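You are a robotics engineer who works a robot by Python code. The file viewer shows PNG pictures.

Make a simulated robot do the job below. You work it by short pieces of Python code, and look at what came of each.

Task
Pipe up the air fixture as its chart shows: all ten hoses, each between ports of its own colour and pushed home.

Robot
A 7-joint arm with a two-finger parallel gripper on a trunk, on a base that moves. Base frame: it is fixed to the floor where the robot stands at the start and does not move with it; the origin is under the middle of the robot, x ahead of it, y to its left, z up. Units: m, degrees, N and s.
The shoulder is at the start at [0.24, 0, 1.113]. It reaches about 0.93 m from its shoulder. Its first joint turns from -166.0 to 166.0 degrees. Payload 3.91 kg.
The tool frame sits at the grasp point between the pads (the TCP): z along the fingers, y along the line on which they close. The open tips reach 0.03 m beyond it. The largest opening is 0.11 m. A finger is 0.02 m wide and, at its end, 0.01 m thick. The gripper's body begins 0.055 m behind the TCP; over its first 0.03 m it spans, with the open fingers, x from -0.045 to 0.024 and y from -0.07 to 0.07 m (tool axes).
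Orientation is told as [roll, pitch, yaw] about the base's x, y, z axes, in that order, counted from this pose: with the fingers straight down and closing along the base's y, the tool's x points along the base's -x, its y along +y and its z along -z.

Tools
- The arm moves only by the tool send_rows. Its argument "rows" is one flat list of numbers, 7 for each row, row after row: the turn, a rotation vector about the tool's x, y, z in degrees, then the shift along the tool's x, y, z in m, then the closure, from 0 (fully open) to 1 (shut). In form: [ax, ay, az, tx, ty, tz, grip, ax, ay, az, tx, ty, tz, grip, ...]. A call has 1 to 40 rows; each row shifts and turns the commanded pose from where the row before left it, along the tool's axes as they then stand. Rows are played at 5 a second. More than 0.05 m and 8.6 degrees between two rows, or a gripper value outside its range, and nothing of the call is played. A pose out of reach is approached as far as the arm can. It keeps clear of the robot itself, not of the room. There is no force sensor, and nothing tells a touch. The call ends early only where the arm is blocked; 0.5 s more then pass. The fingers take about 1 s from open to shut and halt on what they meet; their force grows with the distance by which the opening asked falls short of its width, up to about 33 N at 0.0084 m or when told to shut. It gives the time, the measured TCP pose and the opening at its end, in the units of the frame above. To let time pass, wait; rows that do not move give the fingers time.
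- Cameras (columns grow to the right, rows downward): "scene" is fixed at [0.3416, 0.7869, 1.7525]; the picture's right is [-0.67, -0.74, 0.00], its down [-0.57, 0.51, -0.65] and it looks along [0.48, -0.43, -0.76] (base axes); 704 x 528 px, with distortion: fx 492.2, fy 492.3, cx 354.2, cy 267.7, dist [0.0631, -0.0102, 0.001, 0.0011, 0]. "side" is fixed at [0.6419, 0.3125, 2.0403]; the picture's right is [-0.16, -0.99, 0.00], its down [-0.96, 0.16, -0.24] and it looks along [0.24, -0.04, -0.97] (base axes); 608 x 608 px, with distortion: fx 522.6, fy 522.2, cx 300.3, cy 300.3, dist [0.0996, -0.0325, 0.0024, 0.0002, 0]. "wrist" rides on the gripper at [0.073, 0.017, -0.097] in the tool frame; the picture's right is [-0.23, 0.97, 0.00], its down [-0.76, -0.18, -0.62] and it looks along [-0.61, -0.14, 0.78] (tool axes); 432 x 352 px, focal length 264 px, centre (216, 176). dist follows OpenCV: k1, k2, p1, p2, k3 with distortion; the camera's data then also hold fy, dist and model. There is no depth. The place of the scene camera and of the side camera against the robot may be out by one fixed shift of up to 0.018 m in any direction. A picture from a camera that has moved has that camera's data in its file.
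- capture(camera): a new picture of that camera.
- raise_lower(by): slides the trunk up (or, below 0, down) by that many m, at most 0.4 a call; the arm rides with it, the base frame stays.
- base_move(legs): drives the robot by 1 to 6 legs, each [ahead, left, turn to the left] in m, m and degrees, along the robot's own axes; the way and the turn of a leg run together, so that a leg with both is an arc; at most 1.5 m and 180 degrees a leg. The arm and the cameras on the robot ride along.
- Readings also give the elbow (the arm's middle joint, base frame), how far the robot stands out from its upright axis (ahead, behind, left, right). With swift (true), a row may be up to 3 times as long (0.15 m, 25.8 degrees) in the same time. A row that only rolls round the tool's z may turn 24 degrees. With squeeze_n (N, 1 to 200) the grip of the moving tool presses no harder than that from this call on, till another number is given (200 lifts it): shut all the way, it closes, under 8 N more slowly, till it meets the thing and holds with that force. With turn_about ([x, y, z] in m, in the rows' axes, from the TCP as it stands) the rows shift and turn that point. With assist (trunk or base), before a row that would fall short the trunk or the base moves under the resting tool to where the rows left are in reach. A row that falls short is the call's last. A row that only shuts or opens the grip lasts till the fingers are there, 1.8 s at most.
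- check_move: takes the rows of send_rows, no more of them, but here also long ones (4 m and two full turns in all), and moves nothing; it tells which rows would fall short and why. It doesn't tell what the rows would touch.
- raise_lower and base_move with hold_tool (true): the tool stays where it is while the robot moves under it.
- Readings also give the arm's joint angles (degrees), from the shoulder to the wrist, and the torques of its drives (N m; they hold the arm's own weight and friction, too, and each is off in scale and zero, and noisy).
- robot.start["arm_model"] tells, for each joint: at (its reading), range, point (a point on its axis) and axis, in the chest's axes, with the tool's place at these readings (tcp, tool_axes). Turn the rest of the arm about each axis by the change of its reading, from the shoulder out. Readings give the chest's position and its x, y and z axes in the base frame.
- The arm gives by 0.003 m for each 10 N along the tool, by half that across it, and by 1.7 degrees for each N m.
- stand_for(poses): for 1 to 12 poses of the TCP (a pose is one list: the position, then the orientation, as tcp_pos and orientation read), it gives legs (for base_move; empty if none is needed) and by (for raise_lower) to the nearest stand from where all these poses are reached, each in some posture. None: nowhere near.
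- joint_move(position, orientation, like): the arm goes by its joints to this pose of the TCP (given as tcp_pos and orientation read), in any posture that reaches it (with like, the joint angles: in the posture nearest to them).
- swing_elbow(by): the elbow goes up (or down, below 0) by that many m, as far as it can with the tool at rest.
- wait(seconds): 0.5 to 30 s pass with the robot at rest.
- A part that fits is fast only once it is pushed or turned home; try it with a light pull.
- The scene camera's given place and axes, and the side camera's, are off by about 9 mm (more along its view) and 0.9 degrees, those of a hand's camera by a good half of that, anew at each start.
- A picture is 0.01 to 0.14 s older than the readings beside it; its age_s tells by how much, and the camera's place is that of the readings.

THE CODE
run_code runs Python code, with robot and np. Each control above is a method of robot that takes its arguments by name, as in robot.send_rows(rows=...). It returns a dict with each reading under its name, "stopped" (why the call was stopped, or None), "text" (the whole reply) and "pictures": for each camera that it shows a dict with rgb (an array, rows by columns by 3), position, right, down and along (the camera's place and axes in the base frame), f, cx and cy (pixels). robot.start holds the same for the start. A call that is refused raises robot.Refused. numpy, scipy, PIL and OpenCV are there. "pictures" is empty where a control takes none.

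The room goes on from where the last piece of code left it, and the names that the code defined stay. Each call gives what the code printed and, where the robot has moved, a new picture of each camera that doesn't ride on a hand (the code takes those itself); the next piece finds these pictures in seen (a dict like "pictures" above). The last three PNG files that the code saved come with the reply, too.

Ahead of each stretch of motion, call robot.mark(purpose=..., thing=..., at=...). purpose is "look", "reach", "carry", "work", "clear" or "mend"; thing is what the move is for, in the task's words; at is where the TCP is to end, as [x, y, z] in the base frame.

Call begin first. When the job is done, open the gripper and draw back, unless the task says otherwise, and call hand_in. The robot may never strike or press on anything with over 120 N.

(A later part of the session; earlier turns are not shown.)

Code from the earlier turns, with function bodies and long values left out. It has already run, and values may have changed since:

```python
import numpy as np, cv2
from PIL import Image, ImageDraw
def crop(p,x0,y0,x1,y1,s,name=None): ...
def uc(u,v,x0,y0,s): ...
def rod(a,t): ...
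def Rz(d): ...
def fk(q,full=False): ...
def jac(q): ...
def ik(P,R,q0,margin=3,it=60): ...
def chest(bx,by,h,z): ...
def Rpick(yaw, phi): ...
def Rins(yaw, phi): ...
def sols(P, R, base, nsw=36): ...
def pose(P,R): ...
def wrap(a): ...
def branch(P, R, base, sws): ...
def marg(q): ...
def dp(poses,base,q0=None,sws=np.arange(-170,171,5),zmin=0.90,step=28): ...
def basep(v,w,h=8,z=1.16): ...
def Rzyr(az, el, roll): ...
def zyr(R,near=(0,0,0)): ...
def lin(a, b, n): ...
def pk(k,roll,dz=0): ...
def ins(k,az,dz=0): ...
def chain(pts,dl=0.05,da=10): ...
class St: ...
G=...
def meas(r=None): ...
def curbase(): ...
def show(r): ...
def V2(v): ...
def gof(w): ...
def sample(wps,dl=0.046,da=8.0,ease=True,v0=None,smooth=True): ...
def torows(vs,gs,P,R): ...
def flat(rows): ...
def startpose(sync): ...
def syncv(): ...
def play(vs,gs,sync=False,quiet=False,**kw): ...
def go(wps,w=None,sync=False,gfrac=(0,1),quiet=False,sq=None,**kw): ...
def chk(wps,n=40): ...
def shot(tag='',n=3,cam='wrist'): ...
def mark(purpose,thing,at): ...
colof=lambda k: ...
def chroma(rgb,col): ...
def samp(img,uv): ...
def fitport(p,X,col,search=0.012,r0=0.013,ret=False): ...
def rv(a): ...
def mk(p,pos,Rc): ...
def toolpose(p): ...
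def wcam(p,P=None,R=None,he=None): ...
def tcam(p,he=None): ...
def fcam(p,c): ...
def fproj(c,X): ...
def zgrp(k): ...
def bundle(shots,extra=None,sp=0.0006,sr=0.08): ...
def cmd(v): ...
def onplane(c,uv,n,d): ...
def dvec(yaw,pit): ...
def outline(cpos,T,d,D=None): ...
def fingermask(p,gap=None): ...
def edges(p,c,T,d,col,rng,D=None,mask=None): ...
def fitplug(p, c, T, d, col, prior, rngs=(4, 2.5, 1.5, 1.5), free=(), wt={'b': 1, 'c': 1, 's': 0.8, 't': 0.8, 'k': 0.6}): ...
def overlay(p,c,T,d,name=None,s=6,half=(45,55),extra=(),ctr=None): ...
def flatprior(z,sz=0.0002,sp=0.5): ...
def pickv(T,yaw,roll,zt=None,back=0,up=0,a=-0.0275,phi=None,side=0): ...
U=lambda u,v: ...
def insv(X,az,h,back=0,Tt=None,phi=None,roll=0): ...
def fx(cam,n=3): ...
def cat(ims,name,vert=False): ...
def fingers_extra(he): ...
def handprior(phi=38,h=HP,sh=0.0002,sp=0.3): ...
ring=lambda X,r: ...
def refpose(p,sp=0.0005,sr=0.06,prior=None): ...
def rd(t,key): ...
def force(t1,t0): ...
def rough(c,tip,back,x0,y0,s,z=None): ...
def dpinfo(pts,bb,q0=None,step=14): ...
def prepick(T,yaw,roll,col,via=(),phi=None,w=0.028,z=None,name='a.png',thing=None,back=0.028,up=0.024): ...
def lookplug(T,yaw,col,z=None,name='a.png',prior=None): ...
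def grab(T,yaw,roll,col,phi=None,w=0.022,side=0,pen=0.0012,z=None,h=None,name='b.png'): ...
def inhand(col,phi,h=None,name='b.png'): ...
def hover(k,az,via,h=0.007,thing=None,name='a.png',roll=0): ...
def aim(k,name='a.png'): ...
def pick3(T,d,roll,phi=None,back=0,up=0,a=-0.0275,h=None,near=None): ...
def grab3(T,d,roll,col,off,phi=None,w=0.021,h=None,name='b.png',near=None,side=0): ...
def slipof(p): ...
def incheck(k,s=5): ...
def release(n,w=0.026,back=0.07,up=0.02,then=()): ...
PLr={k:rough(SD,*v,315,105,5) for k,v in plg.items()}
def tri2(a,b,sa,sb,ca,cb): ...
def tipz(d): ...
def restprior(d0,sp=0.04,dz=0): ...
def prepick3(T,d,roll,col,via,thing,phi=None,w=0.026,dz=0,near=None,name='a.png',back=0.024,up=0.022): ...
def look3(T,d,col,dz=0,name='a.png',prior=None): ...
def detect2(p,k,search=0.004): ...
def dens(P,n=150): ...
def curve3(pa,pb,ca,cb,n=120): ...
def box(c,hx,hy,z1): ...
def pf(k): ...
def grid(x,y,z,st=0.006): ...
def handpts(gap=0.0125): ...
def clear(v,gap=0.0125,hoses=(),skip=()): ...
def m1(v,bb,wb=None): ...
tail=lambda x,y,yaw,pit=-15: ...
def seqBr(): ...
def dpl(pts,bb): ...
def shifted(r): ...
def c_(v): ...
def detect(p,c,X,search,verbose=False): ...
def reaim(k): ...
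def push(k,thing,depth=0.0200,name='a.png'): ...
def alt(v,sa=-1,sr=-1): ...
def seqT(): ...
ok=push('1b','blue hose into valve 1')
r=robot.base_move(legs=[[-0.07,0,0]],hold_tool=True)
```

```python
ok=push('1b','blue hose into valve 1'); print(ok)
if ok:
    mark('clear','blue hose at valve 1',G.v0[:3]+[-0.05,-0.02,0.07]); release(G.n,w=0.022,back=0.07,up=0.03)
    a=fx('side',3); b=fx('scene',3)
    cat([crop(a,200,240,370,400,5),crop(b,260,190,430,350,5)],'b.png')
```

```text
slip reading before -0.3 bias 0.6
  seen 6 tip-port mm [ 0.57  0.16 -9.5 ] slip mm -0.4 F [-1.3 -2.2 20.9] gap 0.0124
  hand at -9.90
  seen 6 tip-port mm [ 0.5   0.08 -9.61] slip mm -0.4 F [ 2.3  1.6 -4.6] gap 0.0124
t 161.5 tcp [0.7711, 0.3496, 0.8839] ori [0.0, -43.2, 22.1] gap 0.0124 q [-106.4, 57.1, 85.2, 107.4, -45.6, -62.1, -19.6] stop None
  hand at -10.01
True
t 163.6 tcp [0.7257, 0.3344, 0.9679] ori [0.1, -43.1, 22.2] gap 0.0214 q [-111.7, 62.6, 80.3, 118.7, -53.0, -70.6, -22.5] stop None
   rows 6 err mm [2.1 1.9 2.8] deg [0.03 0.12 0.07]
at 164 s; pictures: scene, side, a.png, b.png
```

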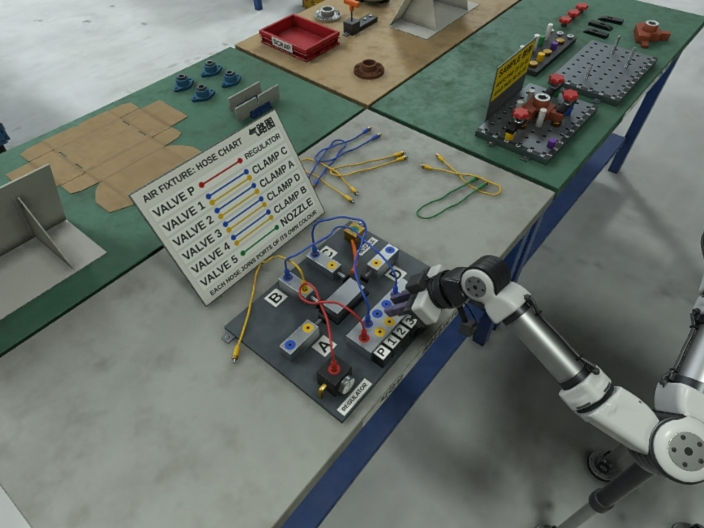

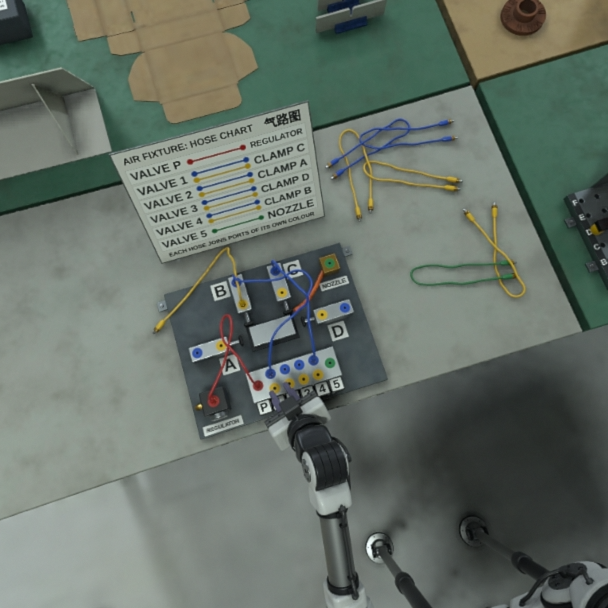

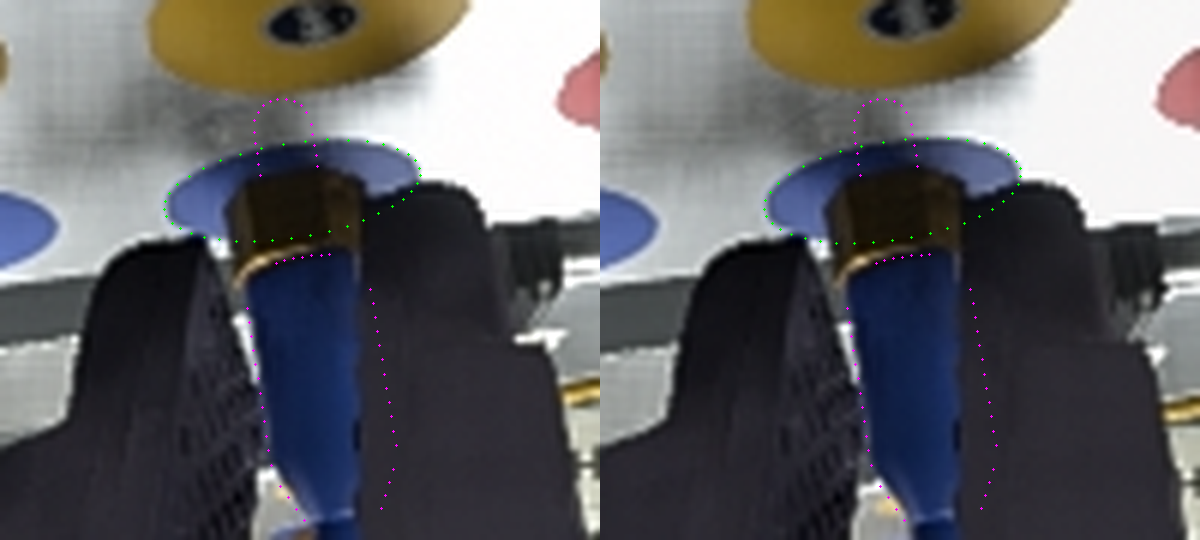

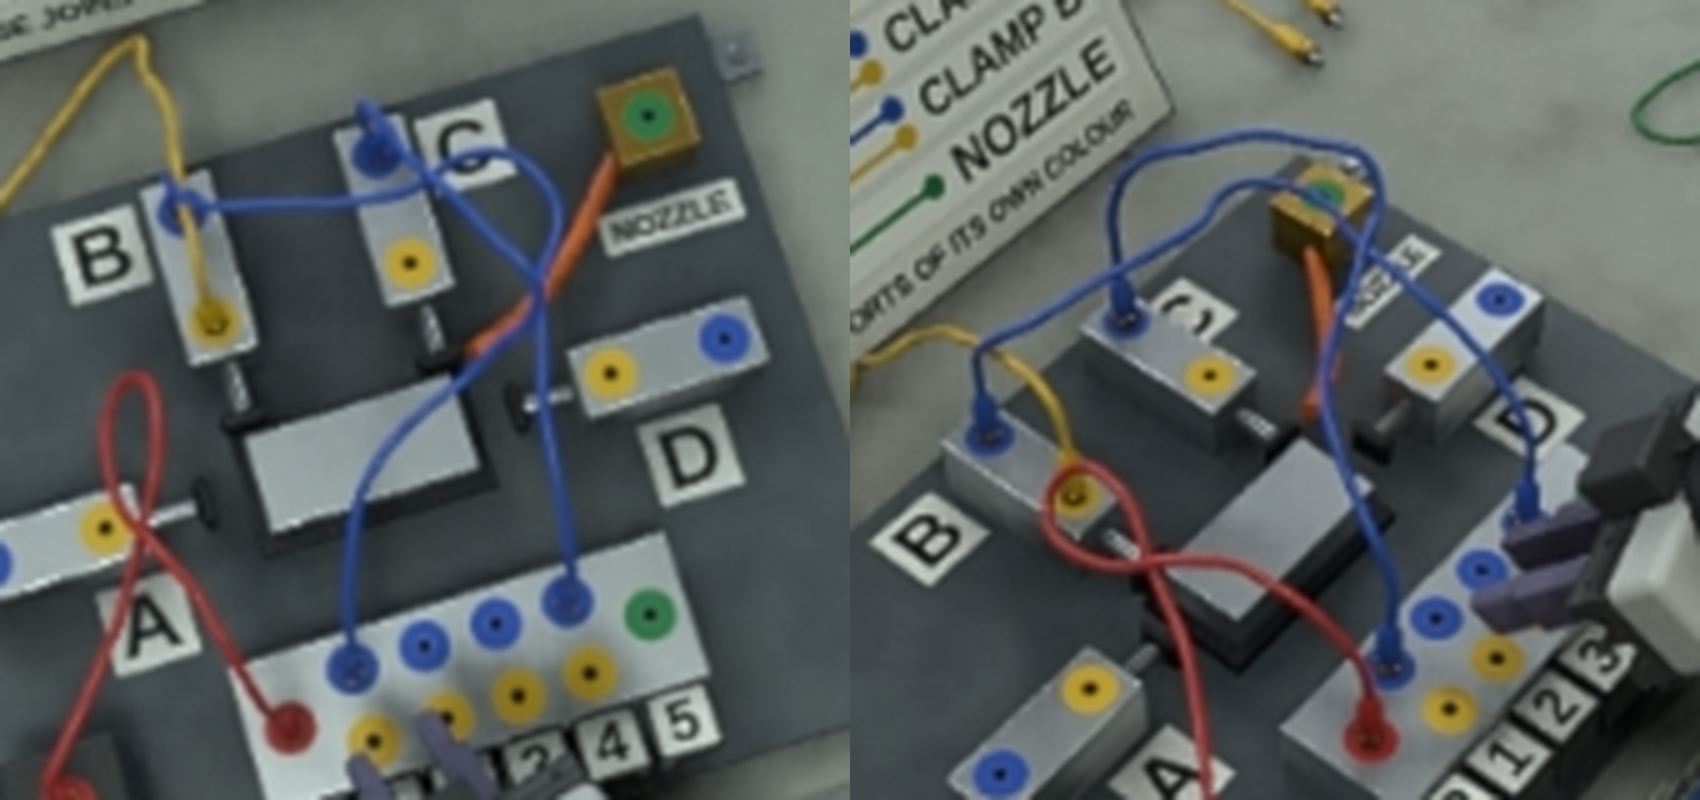

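```python
ca,cb=(200,240,5),(260,190,5)
o=lambda L:[(x-850,y) for x,y in L]
HC=curve3([(372,135),(366,105),(378,118),(400,150),(440,190),(490,235),(525,268),(538,292),(520,330),(470,372),(410,422),(370,475),(352,550),(350,640)],o([(1120,280),(1113,220),(1130,165),(1190,145),(1250,133),(1320,148),(1365,162),(1378,205),(1355,290),(1328,380),(1340,460),(1375,545),(1390,590),(1392,630)]),ca,cb)
HB=curve3([(180,200),(168,180),(190,198),(230,207),(330,203),(400,195),(450,165),(500,153),(545,185),(555,235),(543,290),(545,400),(560,500),(570,580)],o([(985,400),(980,355),(1030,322),(1110,275),(1195,225),(1225,192),(1270,183),(1320,205),(1370,260),(1450,330),(1510,400),(1528,460),(1528,490)]),ca,cb)
HR=curve3([(285,720),(240,675),(190,600),(140,525),(112,480),(105,420),(135,375),(158,415),(155,470),(138,540),(105,640),(60,755)],o([(1372,710),(1365,670),(1310,610),(1230,565),(1150,560),(1080,562),(1047,520),(1060,475),(1090,468),(1125,510),(1150,570),(1190,680),(1207,800)]),ca,cb)
print(HC[::12].round(3)); print(HB[::14].round(3)); print(HR[::14].round(3))
import matplotlib; matplotlib.use('Agg'); import matplotlib.pyplot as plt
def topmap(H,name,poses=()):
    fig,ax=plt.subplots(figsize=(8,7),dpi=100)
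    for k,x in G.X.items(): ax.plot(-x[1],x[0],'o',ms=9,color={'b':'b','y':'gold','r':'r','g':'g'}[colof(k)],mfc=None if k in G.done else 'none'); ax.text(-x[1]+0.006,x[0],k,fontsize=8)
    for h in H: s=ax.scatter(-h[:,1],h[:,0],c=h[:,2],vmin=0.82,vmax=1.06,s=8,cmap='turbo')
    for v in poses:
        P,R=V2(v); W=np.vstack([x[::5] for x in handpts().values()])@R.T+P; W=W[W[:,2]<1.02]; W=W[np.argsort(-W[:,2])]; ax.scatter(-W[:,1],W[:,0],c=W[:,2],vmin=0.82,vmax=1.06,s=1,cmap='turbo')
    plt.colorbar(s); ax.set_aspect('equal'); ax.grid(); fig.tight_layout(); fig.savefig(name); plt.close(fig)
G.phi=38; G.Tt=np.array([0.0118,0,0.049])
for az in (-60,-40,-25,-10,8,60,90,110): print(az,clear(insv(G.X['Cy'],az,-0.01),hoses=[HB,HC,HR]))
topmap([HB,HC,HR],'a.png',[insv(G.X['Cy'],-25,-0.01)])
```

```text
[[1.033 0.31  0.883]
 [1.026 0.31  0.944]
 [0.991 0.301 0.991]
 [0.96  0.285 1.012]
 [0.937 0.267 1.008]
 [0.914 0.254 0.996]
 [0.902 0.268 0.968]
 [0.898 0.288 0.935]
 [0.877 0.314 0.956]
 [0.855 0.335 0.964]
 [0.831 0.347 0.94 ]
 [0.804 0.353 0.92 ]]
[[1.018 0.403 0.88 ]
 [0.999 0.392 0.935]
 [0.984 0.353 0.949]
 [0.98  0.311 0.95 ]
 [0.994 0.27  0.941]
 [0.976 0.237 0.928]
 [0.931 0.247 0.936]
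 [0.887 0.254 0.942]
 [0.845 0.256 0.938]
 [0.813 0.256 0.91 ]]
[[0.772 0.389 0.879]
 [0.786 0.4   0.933]
 [0.819 0.416 0.953]
 [0.858 0.435 0.937]
 [0.905 0.446 0.912]
 [0.916 0.423 0.934]
 [0.876 0.427 0.933]
 [0.838 0.443 0.934]
 [0.802 0.461 0.937]
 [0.771 0.48  0.923]]
Traceback (most recent call last):
  File "code79", line 8, in <module>
    import matplotlib; matplotlib.use('Agg'); import matplotlib.pyplot as plt
    ^^^^^^^^^^^^^^^^^
ModuleNotFoundError: No module named 'matplotlib'
at 164 s; pictures: none, as the robot has not moved
```

```python
def zc(z):
    c=cv2.applyColorMap(np.uint8([[np.clip((z-0.82)/0.24,0,1)*255]]),cv2.COLORMAP_TURBO)[0,0]; return (int(c[2]),int(c[1]),int(c[0]))
def topmap(H,name=None,poses=(),s=1500):
    im=Image.new('RGB',(int(0.5*s),int(0.45*s)),'white'); dr=ImageDraw.Draw(im); f=lambda p:((0.58-p[1])*s,(1.13-p[0])*s)
    for v in poses:
        P,R=V2(v); W=np.vstack(list(handpts().values()))@R.T+P; W=W[W[:,2]<1.03]
        for p in W[np.argsort(-W[:,2])]: u,w=f(p); dr.ellipse([u-2,w-2,u+2,w+2],fill=zc(p[2]))
    for k,x in G.X.items():
        u,w=f(x); cl={'b':'blue','y':'orange','r':'red','g':'green'}[colof(k)]; dr.ellipse([u-10,w-10,u+10,w+10],outline=cl,fill=cl if k in G.done else None,width=2); dr.text((u+12,w),k,fill='black')
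    for h in H:
        for p in h: u,w=f(p); dr.ellipse([u-4,w-4,u+4,w+4],fill=zc(p[2]))
    if name: im.save(name)
    return im
G.phi=38; G.Tt=np.array([0.0118,0,0.049])
for az in (-60,-40,-25,-10,8,60,90,110): print(az,clear(insv(G.X['Cy'],az,-0.01),hoses=[HB,HC,HR]))
cat([topmap([HB,HC,HR],None,[insv(G.X['Cy'],az,-0.01)]) for az in (-35,90)],'a.png')
```

```text
-60 {'fing': '6 box8 h0:29 h1:42 h2:84', 'body': '29 By h0:3 h1:7 h2:33', 'cam': '41 By h0:63 h1:98 h2:1', 'wrist': '74 By h0:64 h1:46 h2:23'}
-40 {'fing': '6 box8 h0:34 h1:43 h2:81', 'body': '30 By h0:4 h1:3 h2:25', 'cam': '44 box5 h0:91 h1:53 h2:3', 'wrist': '87 By h0:79 h1:14 h2:31'}
-25 {'fing': '6 box8 h0:40 h1:36 h2:86', 'body': '36 By h0:7 h1:2 h2:17', 'cam': '35 1b h0:96 h1:19 h2:17', 'wrist': '81 1b h0:64 h1:10 h2:49'}
-10 {'fing': '6 box8 h0:43 h1:34 h2:95', 'body': '52 By h0:3 h1:5 h2:34', 'cam': '28 1b h0:66 h1:9 h2:33', 'wrist': '81 1b h0:43 h1:9 h2:68'}
8 {'fing': '6 box8 h0:34 h1:35 h2:107', 'body': '60 box6 h0:2 h1:3 h2:58', 'cam': '21 4b h0:20 h1:22 h2:79', 'wrist': '71 4b h0:26 h1:12 h2:95'}
60 {'fing': '6 box8 h0:21 h1:42 h2:132', 'body': '58 box6 h0:3 h1:1 h2:114', 'cam': '41 box6 h0:43 h1:68 h2:207', 'wrist': '96 box6 h0:49 h1:14 h2:183'}
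90 {'fing': '6 box8 h0:16 h1:40 h2:140', 'body': '59 box6 h0:3 h1:10 h2:150', 'cam': '41 box6 h0:59 h1:104 h2:245', 'wrist': '99 box3 h0:73 h1:37 h2:210'}
110 {'fing': '6 box8 h0:16 h1:34 h2:145', 'body': '48 Cb h0:1 h1:22 h2:157', 'cam': '42 box3 h0:63 h1:124 h2:257', 'wrist': '96 box3 h0:79 h1:56 h2:218'}
at 164 s; pictures: a.png
```

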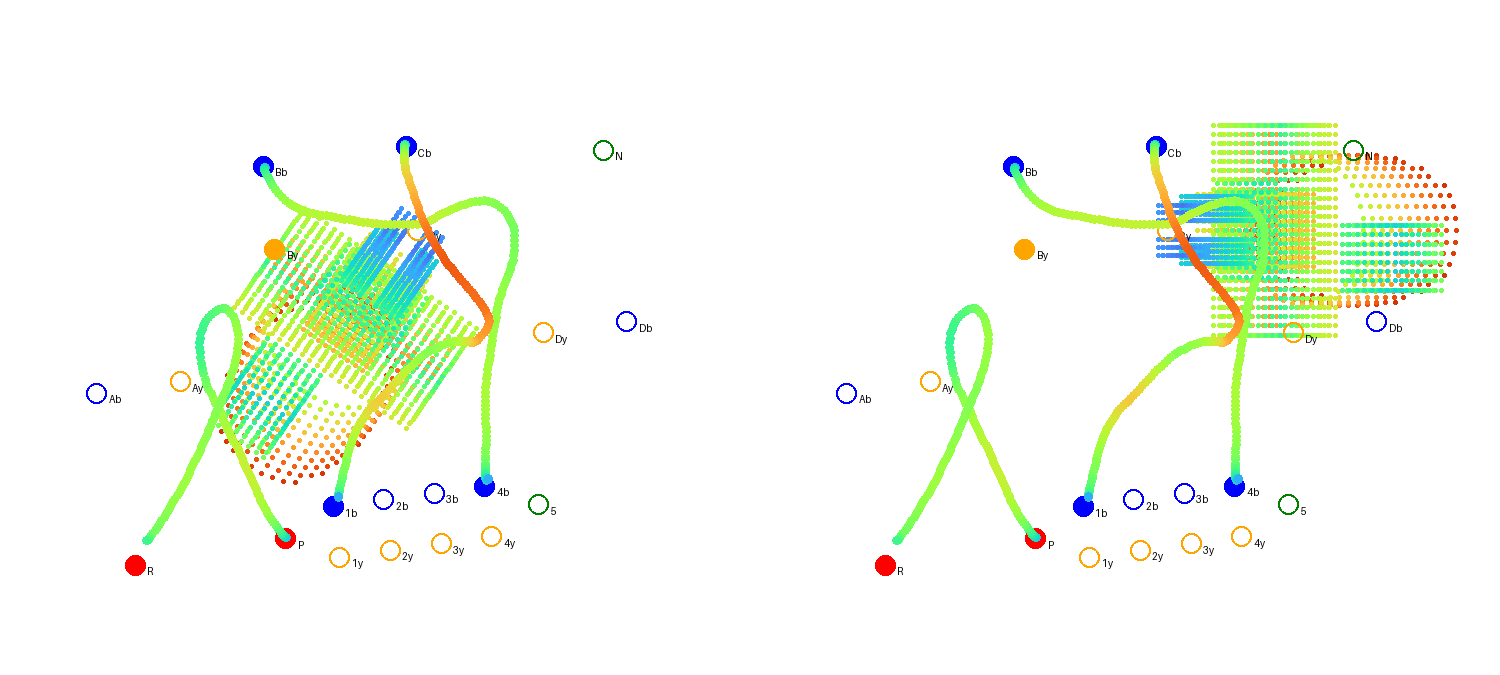

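```python
a=fx('side',3); crop(a,440,190,540,310,7,'b.png')
T,yaw=PLr['Yr2']
viaY=[[0.76,0.15,1.02,12,46,30],[0.92,-0.16,0.98,-8,41,135]]
carY=[[1.0,-0.35,1.04,-15,36,175],[1.02,-0.29,1.25,5,28,130],[1.05,-0.10,1.26,40,28,75],[1.06,-0.03,1.19,60,36,35],[1.03,0.12,1.09,78,46,10],insv(G.X['Cy']+[0,-0.03,0],86,0.10),insv(G.X['Cy']+[0,-0.025,0],86,0.035),insv(G.X['Cy'],86,-0.02)]
print(chk(viaY+[pickv(T,yaw,180,back=0.04,up=0.06),pickv(T,yaw,180),pickv(T,yaw,180,up=0.06)])[0])
print(chk([viaY[1],pickv(T,yaw,180)]+carY)[0])
```

```text
every row is in reach
every row is in reach
at 164 s; pictures: scene, side, b.png
```

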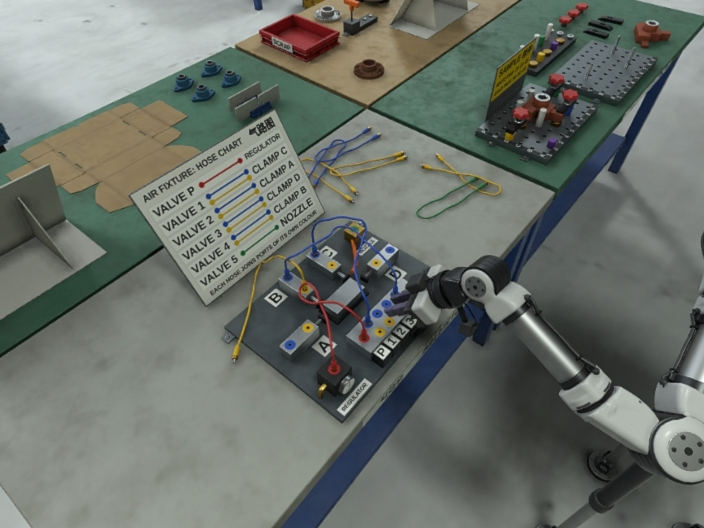

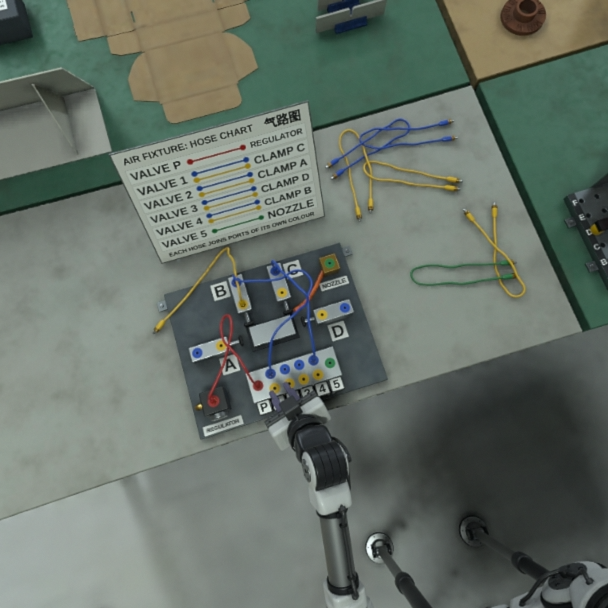

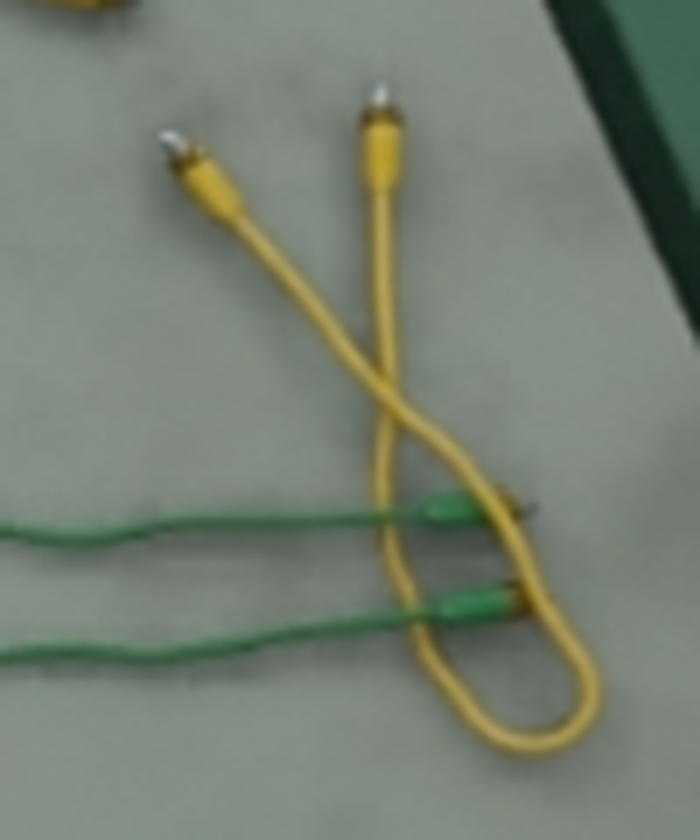

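```python
G.off=np.array([0.002,0.0,0.002])
T,yaw=prepick(*PLr['Yr2'],180,'y',viaY,thing='yellow hose')
```

```text
t 170.2 tcp [1.0614, -0.251, 0.8515] ori [-0.3, 51.8, 166.6] gap 0.0306 q [-17.2, 92.7, 123.6, 76.3, -34.5, -34.2, 88.2] stop None
   rows 29 err mm [ 4.2 -1.6  2.7] deg [ 0.23  0.15 -0.11]
plug [ 1.131  -0.2628  0.8064] yaw -13.3 {'b': (22, -0.2), 'c': (7, -0.21), 's': (8, -0.1), 't': (7, -0.29), 'k': (5, 0.15)} | free fit z 0.8080 pitch 2.2 | pose-cmd [ 3.9 -1.2  3.1]
at 170 s; pictures: scene, side, a.png
```

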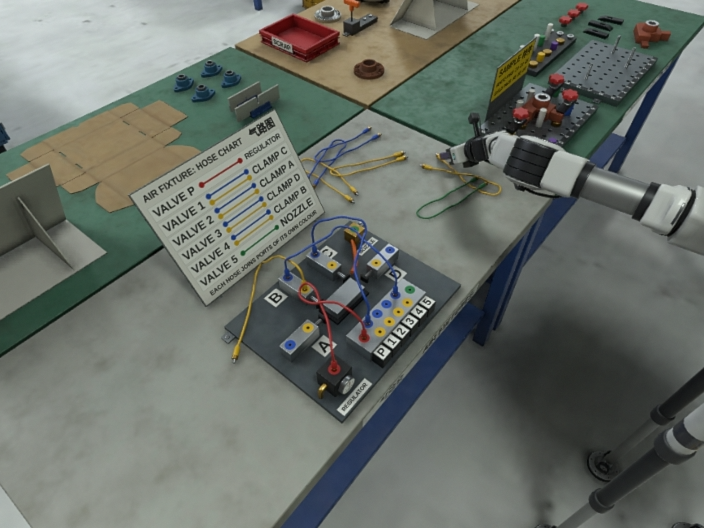

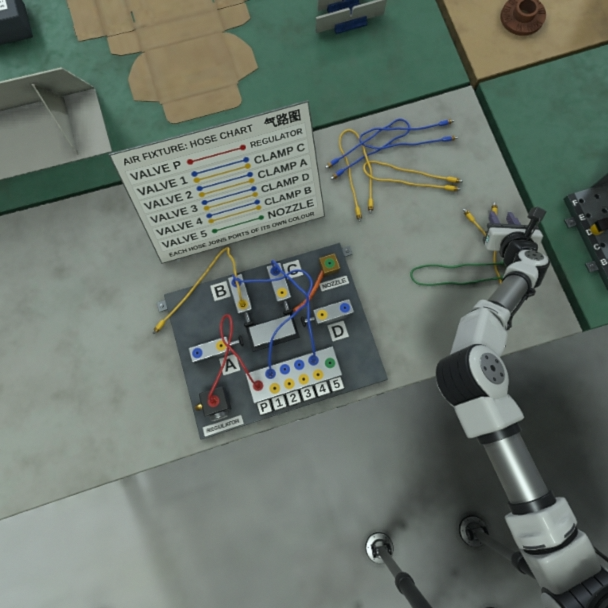

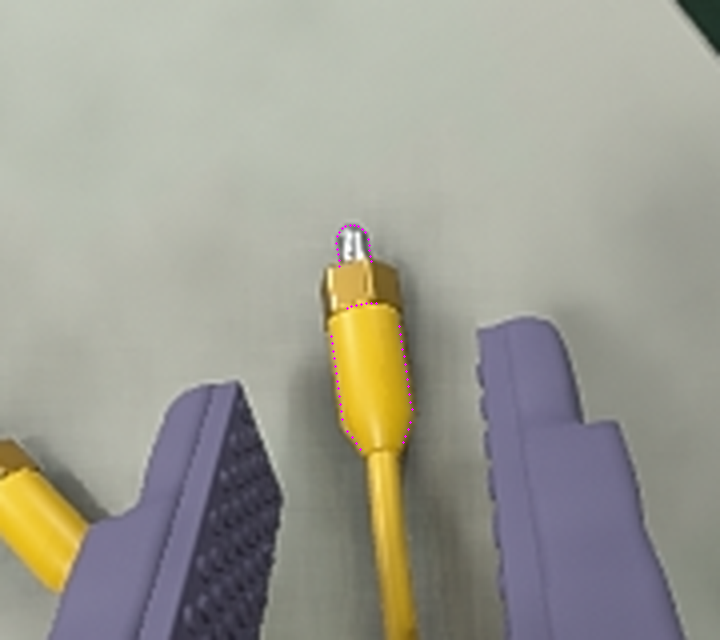

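```python
ok=grab(T,yaw,180,'y',h=0.0064,name='b.png')
if ok:
    mark('carry','yellow hose to clamp C',insv(G.X['Cy'],86,-0.01))
    go([G.v+[-0.01,-0.01,0.06,0,0,0],[1.0,-0.35,1.04,-15,36,175],[1.02,-0.29,1.25,5,28,130]])
```

```text
t 172.1 tcp [1.0864, -0.2509, 0.8263] ori [-0.2, 51.9, 166.8] gap 0.0123 q [-13.5, 88.9, 124.9, 66.3, -36.3, -29.5, 91.0] stop None
   rows 6 err mm [3.5 0.2 3.3] deg [0.14 0.07 0.28]
in hand [12.4092 -0.4248 48.4748] a 28.0 dy -0.024 {'b': (0, None), 'c': (4, 0.11), 's': (8, -0.09), 't': (8, -0.16), 'k': (2, 0.8)} gap 0.0123 pose-cmd [3.4 0.  3.6] corner z 0.7999
t 175.5 tcp [1.023, -0.2893, 1.252] ori [55.3, 34.6, -106.7] gap 0.0123 q [-17.8, 109.9, 84.3, 83.0, -50.0, -78.0, 55.5] stop None
   rows 15 err mm [3.  0.7 2. ] deg [ 0.   -0.06 -0.24]
at 176 s; pictures: scene, side, b.png
```

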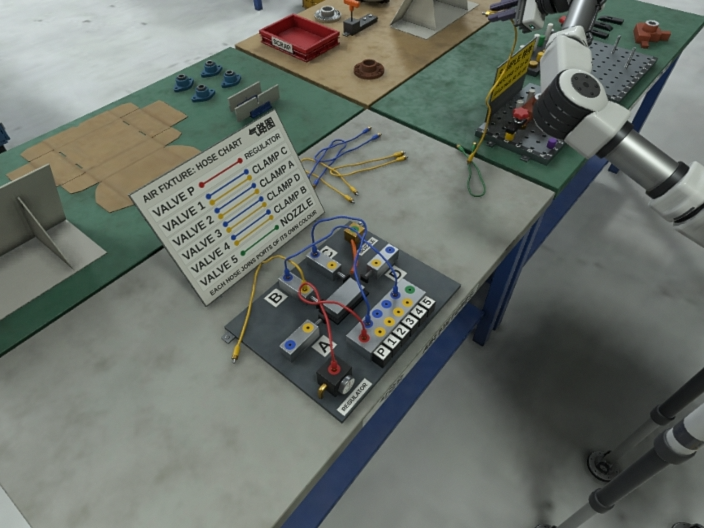

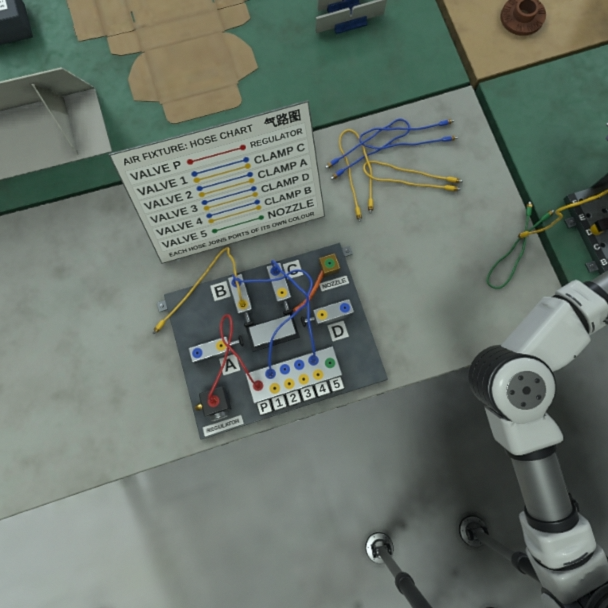

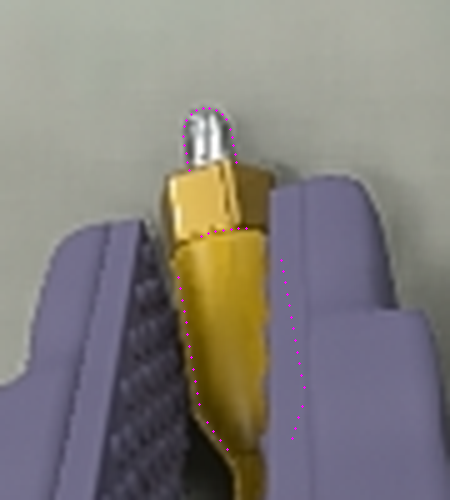

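```python
a=fx('side',1); b=fx('scene',1)
cat([crop(a,475,185,575,300,7),crop(b,435,105,535,210,7)],'a.png')
```

```text
at 177 s; pictures: a.png
```

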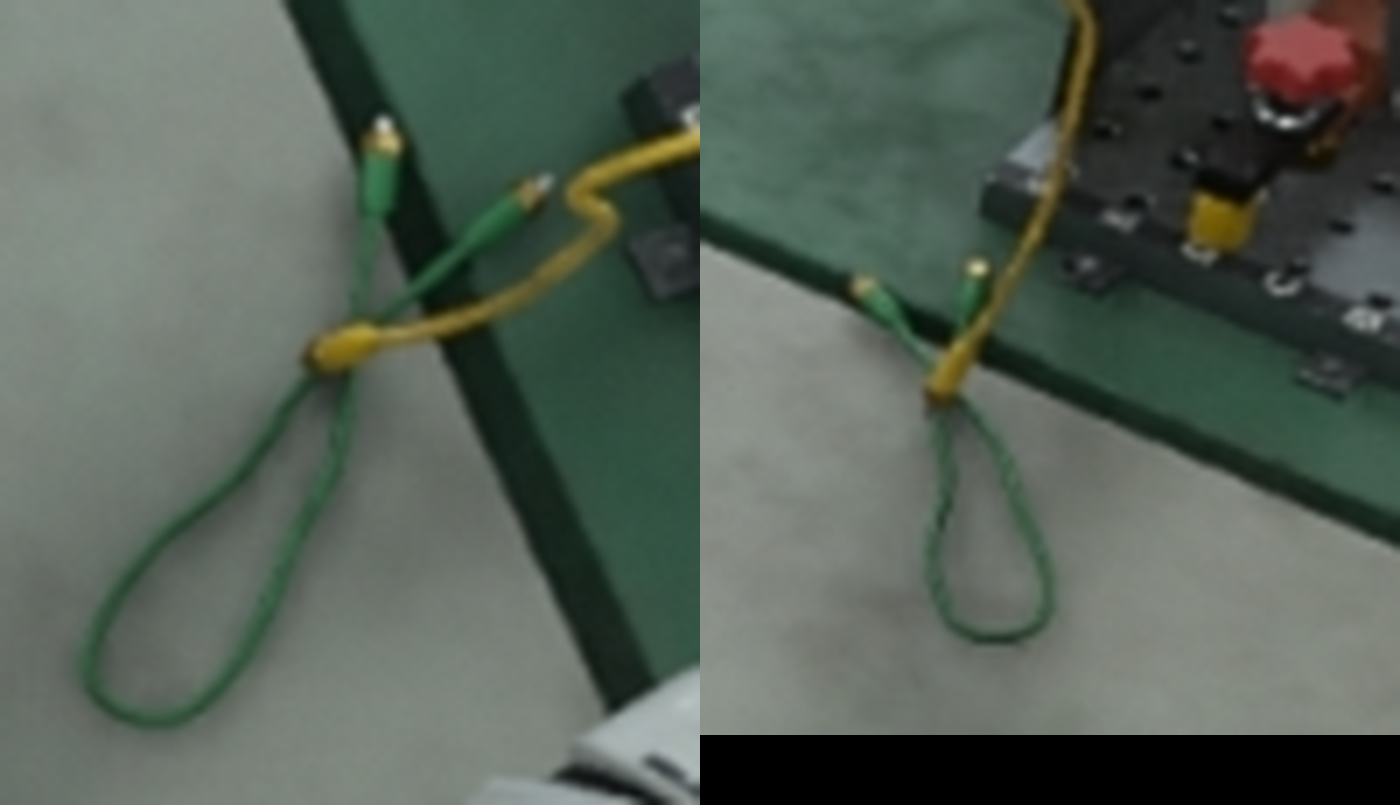

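```python
G.off=np.array([0.002,0.0,0.001])
X=G.X['Cy']
via=[[1.02,-0.25,1.29,12,27,118],[1.04,-0.10,1.27,42,28,72],[1.06,-0.03,1.19,60,36,35],[1.03,0.12,1.09,78,46,10],cmd(insv(X+[0,-0.035,0],86,0.11)),cmd(insv(X+[-0.004,-0.025,0],86,0.04))]
print(chk(via+[insv(X,86,-0.022)])[0])
go(via+[cmd(insv(X,86,0.011))]); p=aim('Cy')
a=fx('side',1); b=fx('scene',1)
cat([crop(a,230,180,450,380,3.5),crop(b,270,140,490,340,3.5)],'b.png')
```

```text
every row is in reach
t 183.2 tcp [0.9765, 0.2807, 0.907] ori [0.1, -38.0, 85.8] gap 0.0123 q [-44.1, 67.4, 63.2, 56.6, -17.9, -96.4, -85.2] stop None
   rows 29 err mm [ 3.7 -1.1  2.8] deg [ 0.01  0.08 -0.14]
seen {} pose corr [0. 0. 0.] pose-cmd [ 3.9 -0.7  3.2]
tip-port mm [ 1.91 -0.67 13.16] slip [ 0.45 -1.02  0.57] {'b': (0, None), 'c': (1, -0.08), 's': (3, 0.05), 't': (0, None), 'k': (6, 0.02)}
at 183 s; pictures: scene, side, a.png, b.png
```

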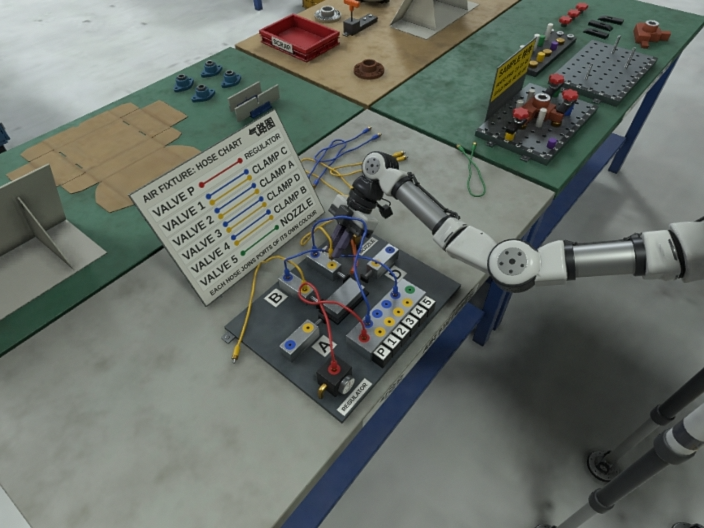

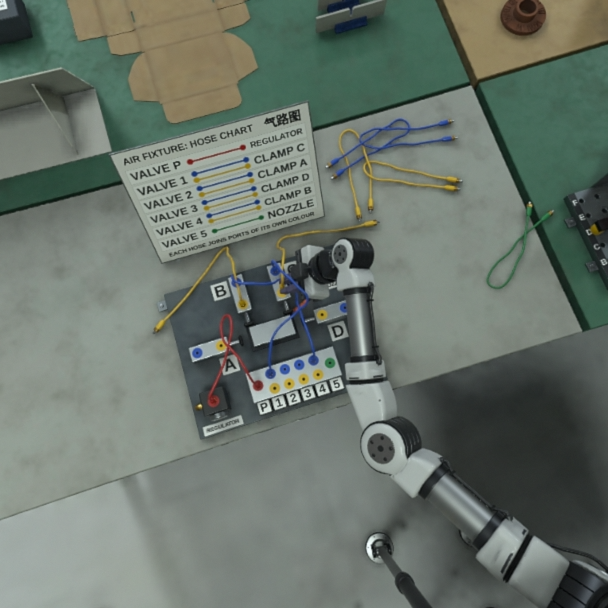

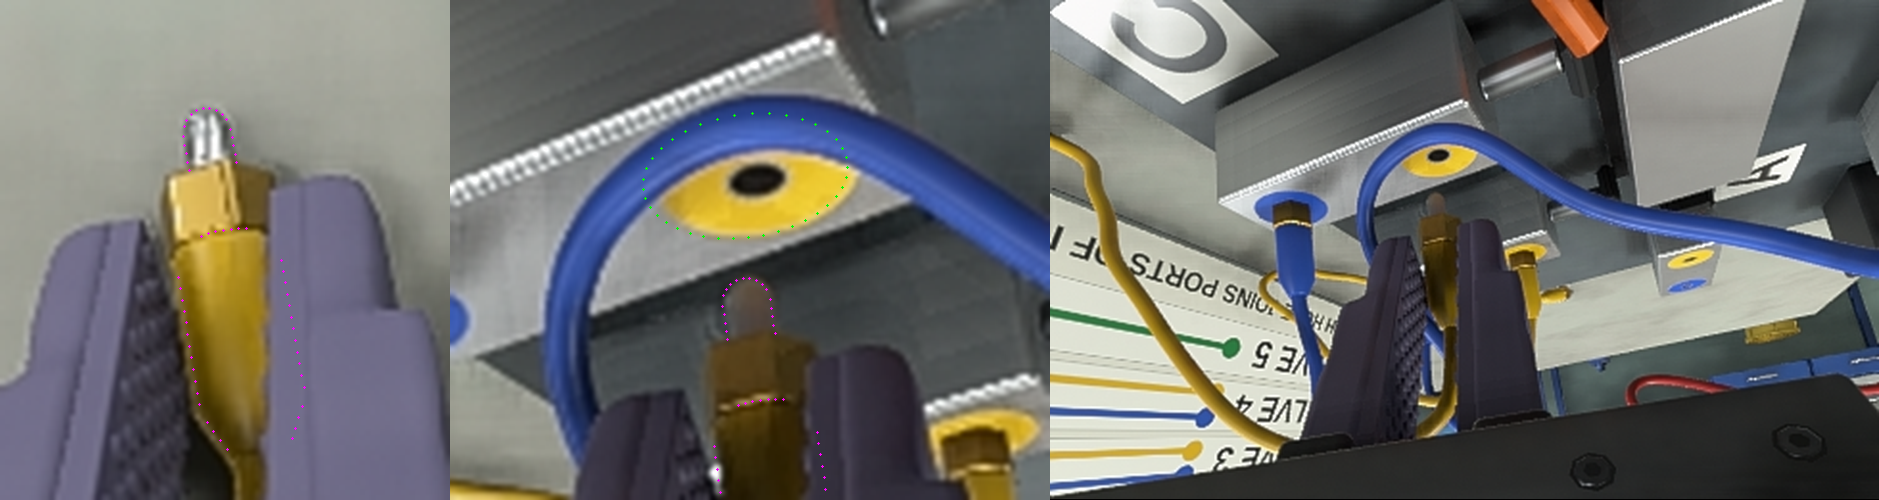

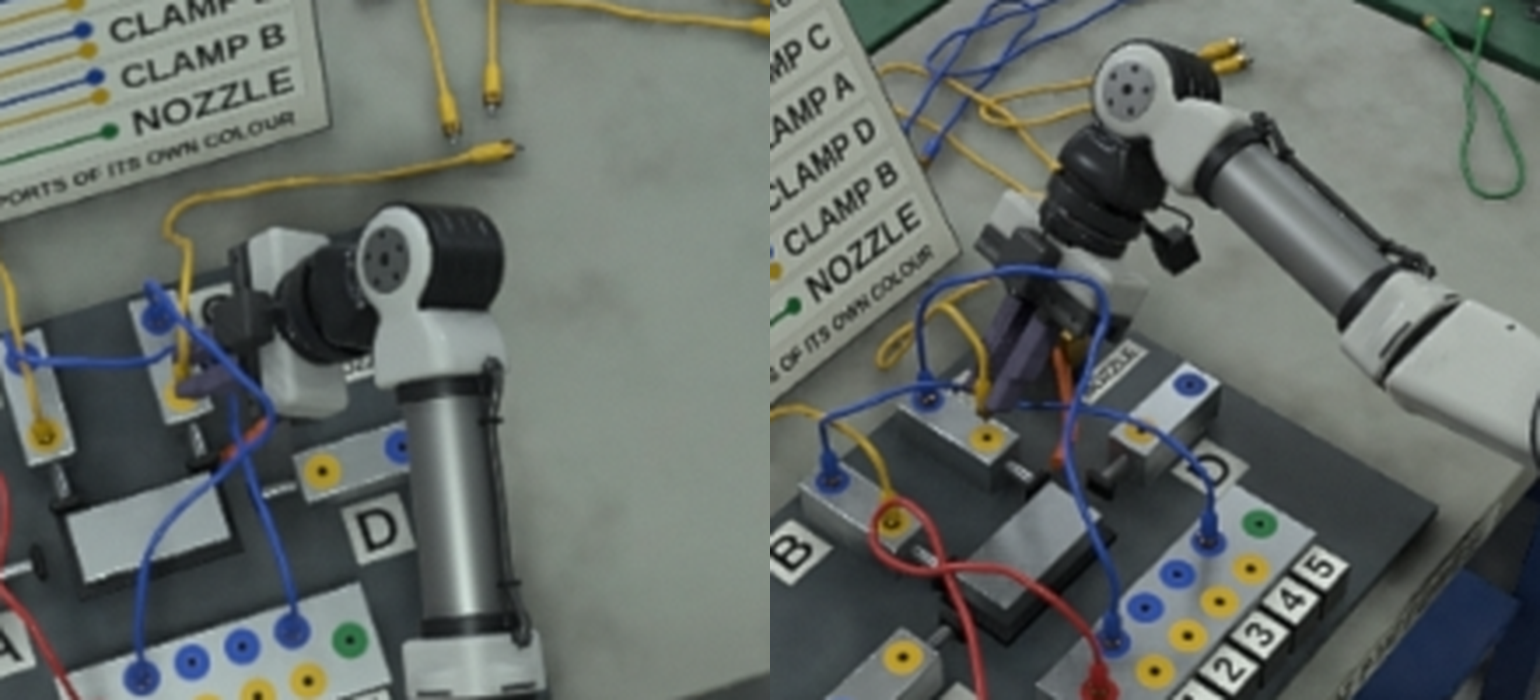

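```python
def holeobs(p,k):
    # centre of the dark hole near its predicted place
    c=wcam(p); u0=fproj(c,G.X[k])[0]; L=p['rgb'].astype(float).max(-1); yy,xx=np.mgrid[:352,:432]
    for it in range(3):
        m=((xx-u0[0])/9)**2+((yy-u0[1])/5.2)**2<1; lo,hi=np.percentile(L[m],[5,85]); w=np.clip((lo+0.55*(hi-lo)-L)/(0.35*(hi-lo)),0,1)*m
        u0=np.array([(w*xx).sum(),(w*yy).sum()])/w.sum()
    p['obs'][k]=dict(uv=u0,n=60,r=0.012); return u0
c=wcam(p); m=fproj(c,G.X['Cy']+[0,0,0.01])[0]; print(holeobs(p,'Cy'),uc(307,180,int(m[0]-60),int(m[1]-50),5))
P,R=refpose(p); G.e=P+R@G.Tt-G.X['Cy']; print(G.e*1000,(P-toolpose(p)[0])*1000)
ok=push('Cy','yellow hose into clamp C'); print(ok)
crop(G.shots[-1],0,0,432,260,2.5,'b.png')
```

```text
[201.9467  80.5469] [201.9  80.5]
[ 3.1271 -0.9403 13.0297] [ 1.2084 -0.2617 -0.129 ]
  slip reading before 0.8 bias 0.6
  seen 1 tip-port mm [  0.49   0.64 -11.07] slip mm 0.8 F [ 0.5 -2.6 20.6] gap 0.0124
  hand at -10.27
  seen 1 tip-port mm [  0.35   0.44 -11.04] slip mm 0.8 F [ 4.5  2.7 -3.7] gap 0.0124
t 185.8 tcp [0.9742, 0.2824, 0.8828] ori [-0.2, -38.0, 85.8] gap 0.0124 q [-44.6, 65.2, 63.2, 56.7, -16.3, -94.5, -85.7] stop None
  hand at -10.24
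True
at 186 s; pictures: scene, side, a.png, b.png
```

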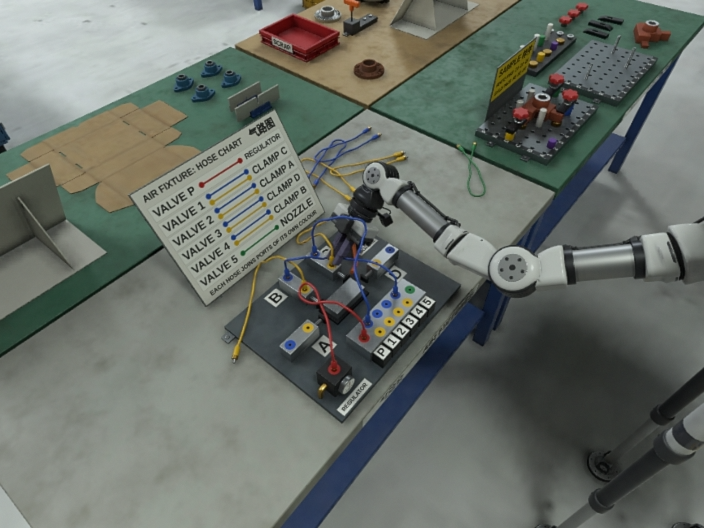

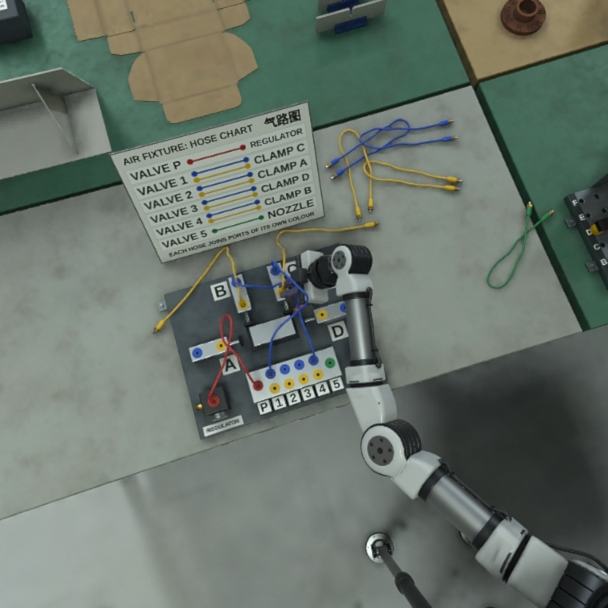

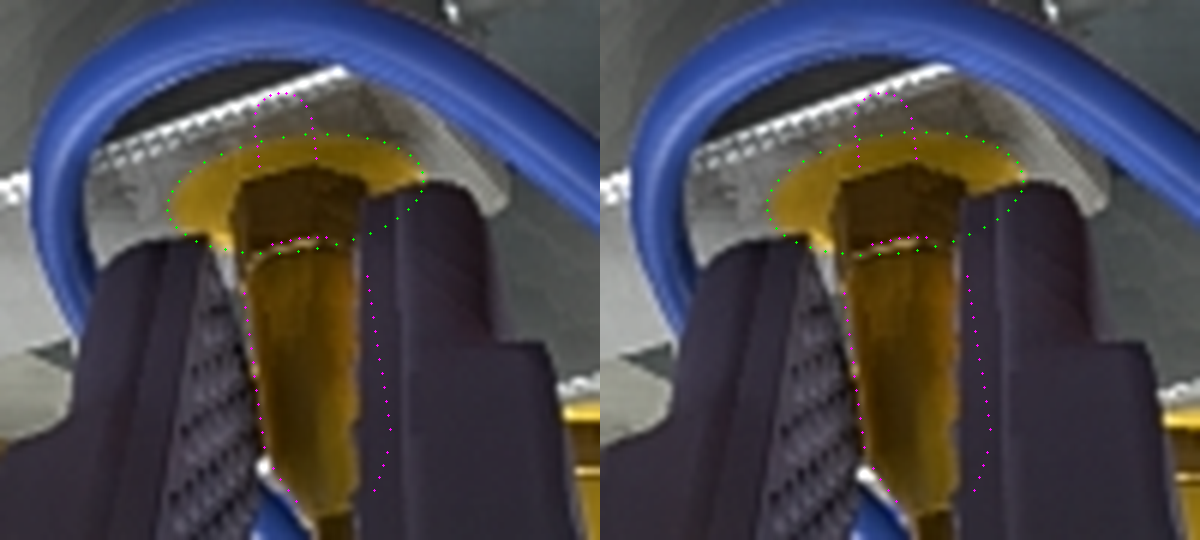

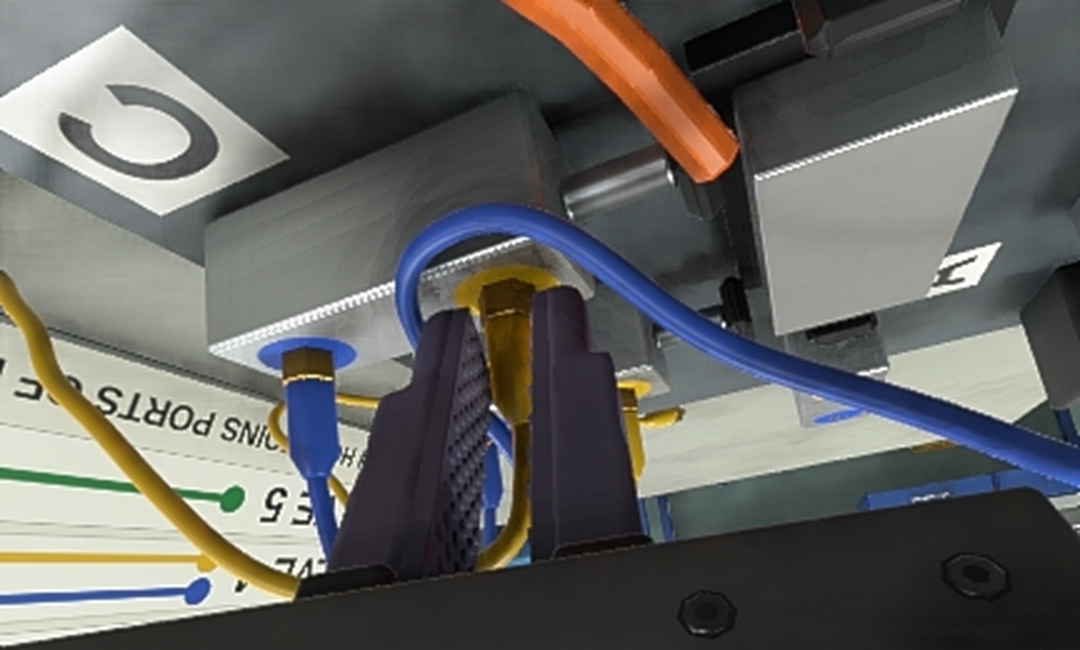

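```python
mark('clear','yellow hose at clamp C',G.v0[:3]+[0,-0.06,0.1]); release(G.n,w=0.022,back=0.10,up=0.035)
a=fx('side',3); b=fx('scene',3)
cat([crop(a,230,180,450,380,3.5),crop(b,270,140,490,340,3.5)],'b.png'); crop(a,345,200,395,240,14,'a.png')
```

```text
t 188.1 tcp [0.9689, 0.2212, 0.9969] ori [-0.1, -38.0, 86.2] gap 0.0222 q [-42.9, 70.7, 59.7, 68.1, -18.8, -110.8, -86.5] stop None
   rows 7 err mm [ 3.6 -0.2  1.6] deg [-0.01 -0.08  0.14]
at 188 s; pictures: scene, side, b.png, a.png
```

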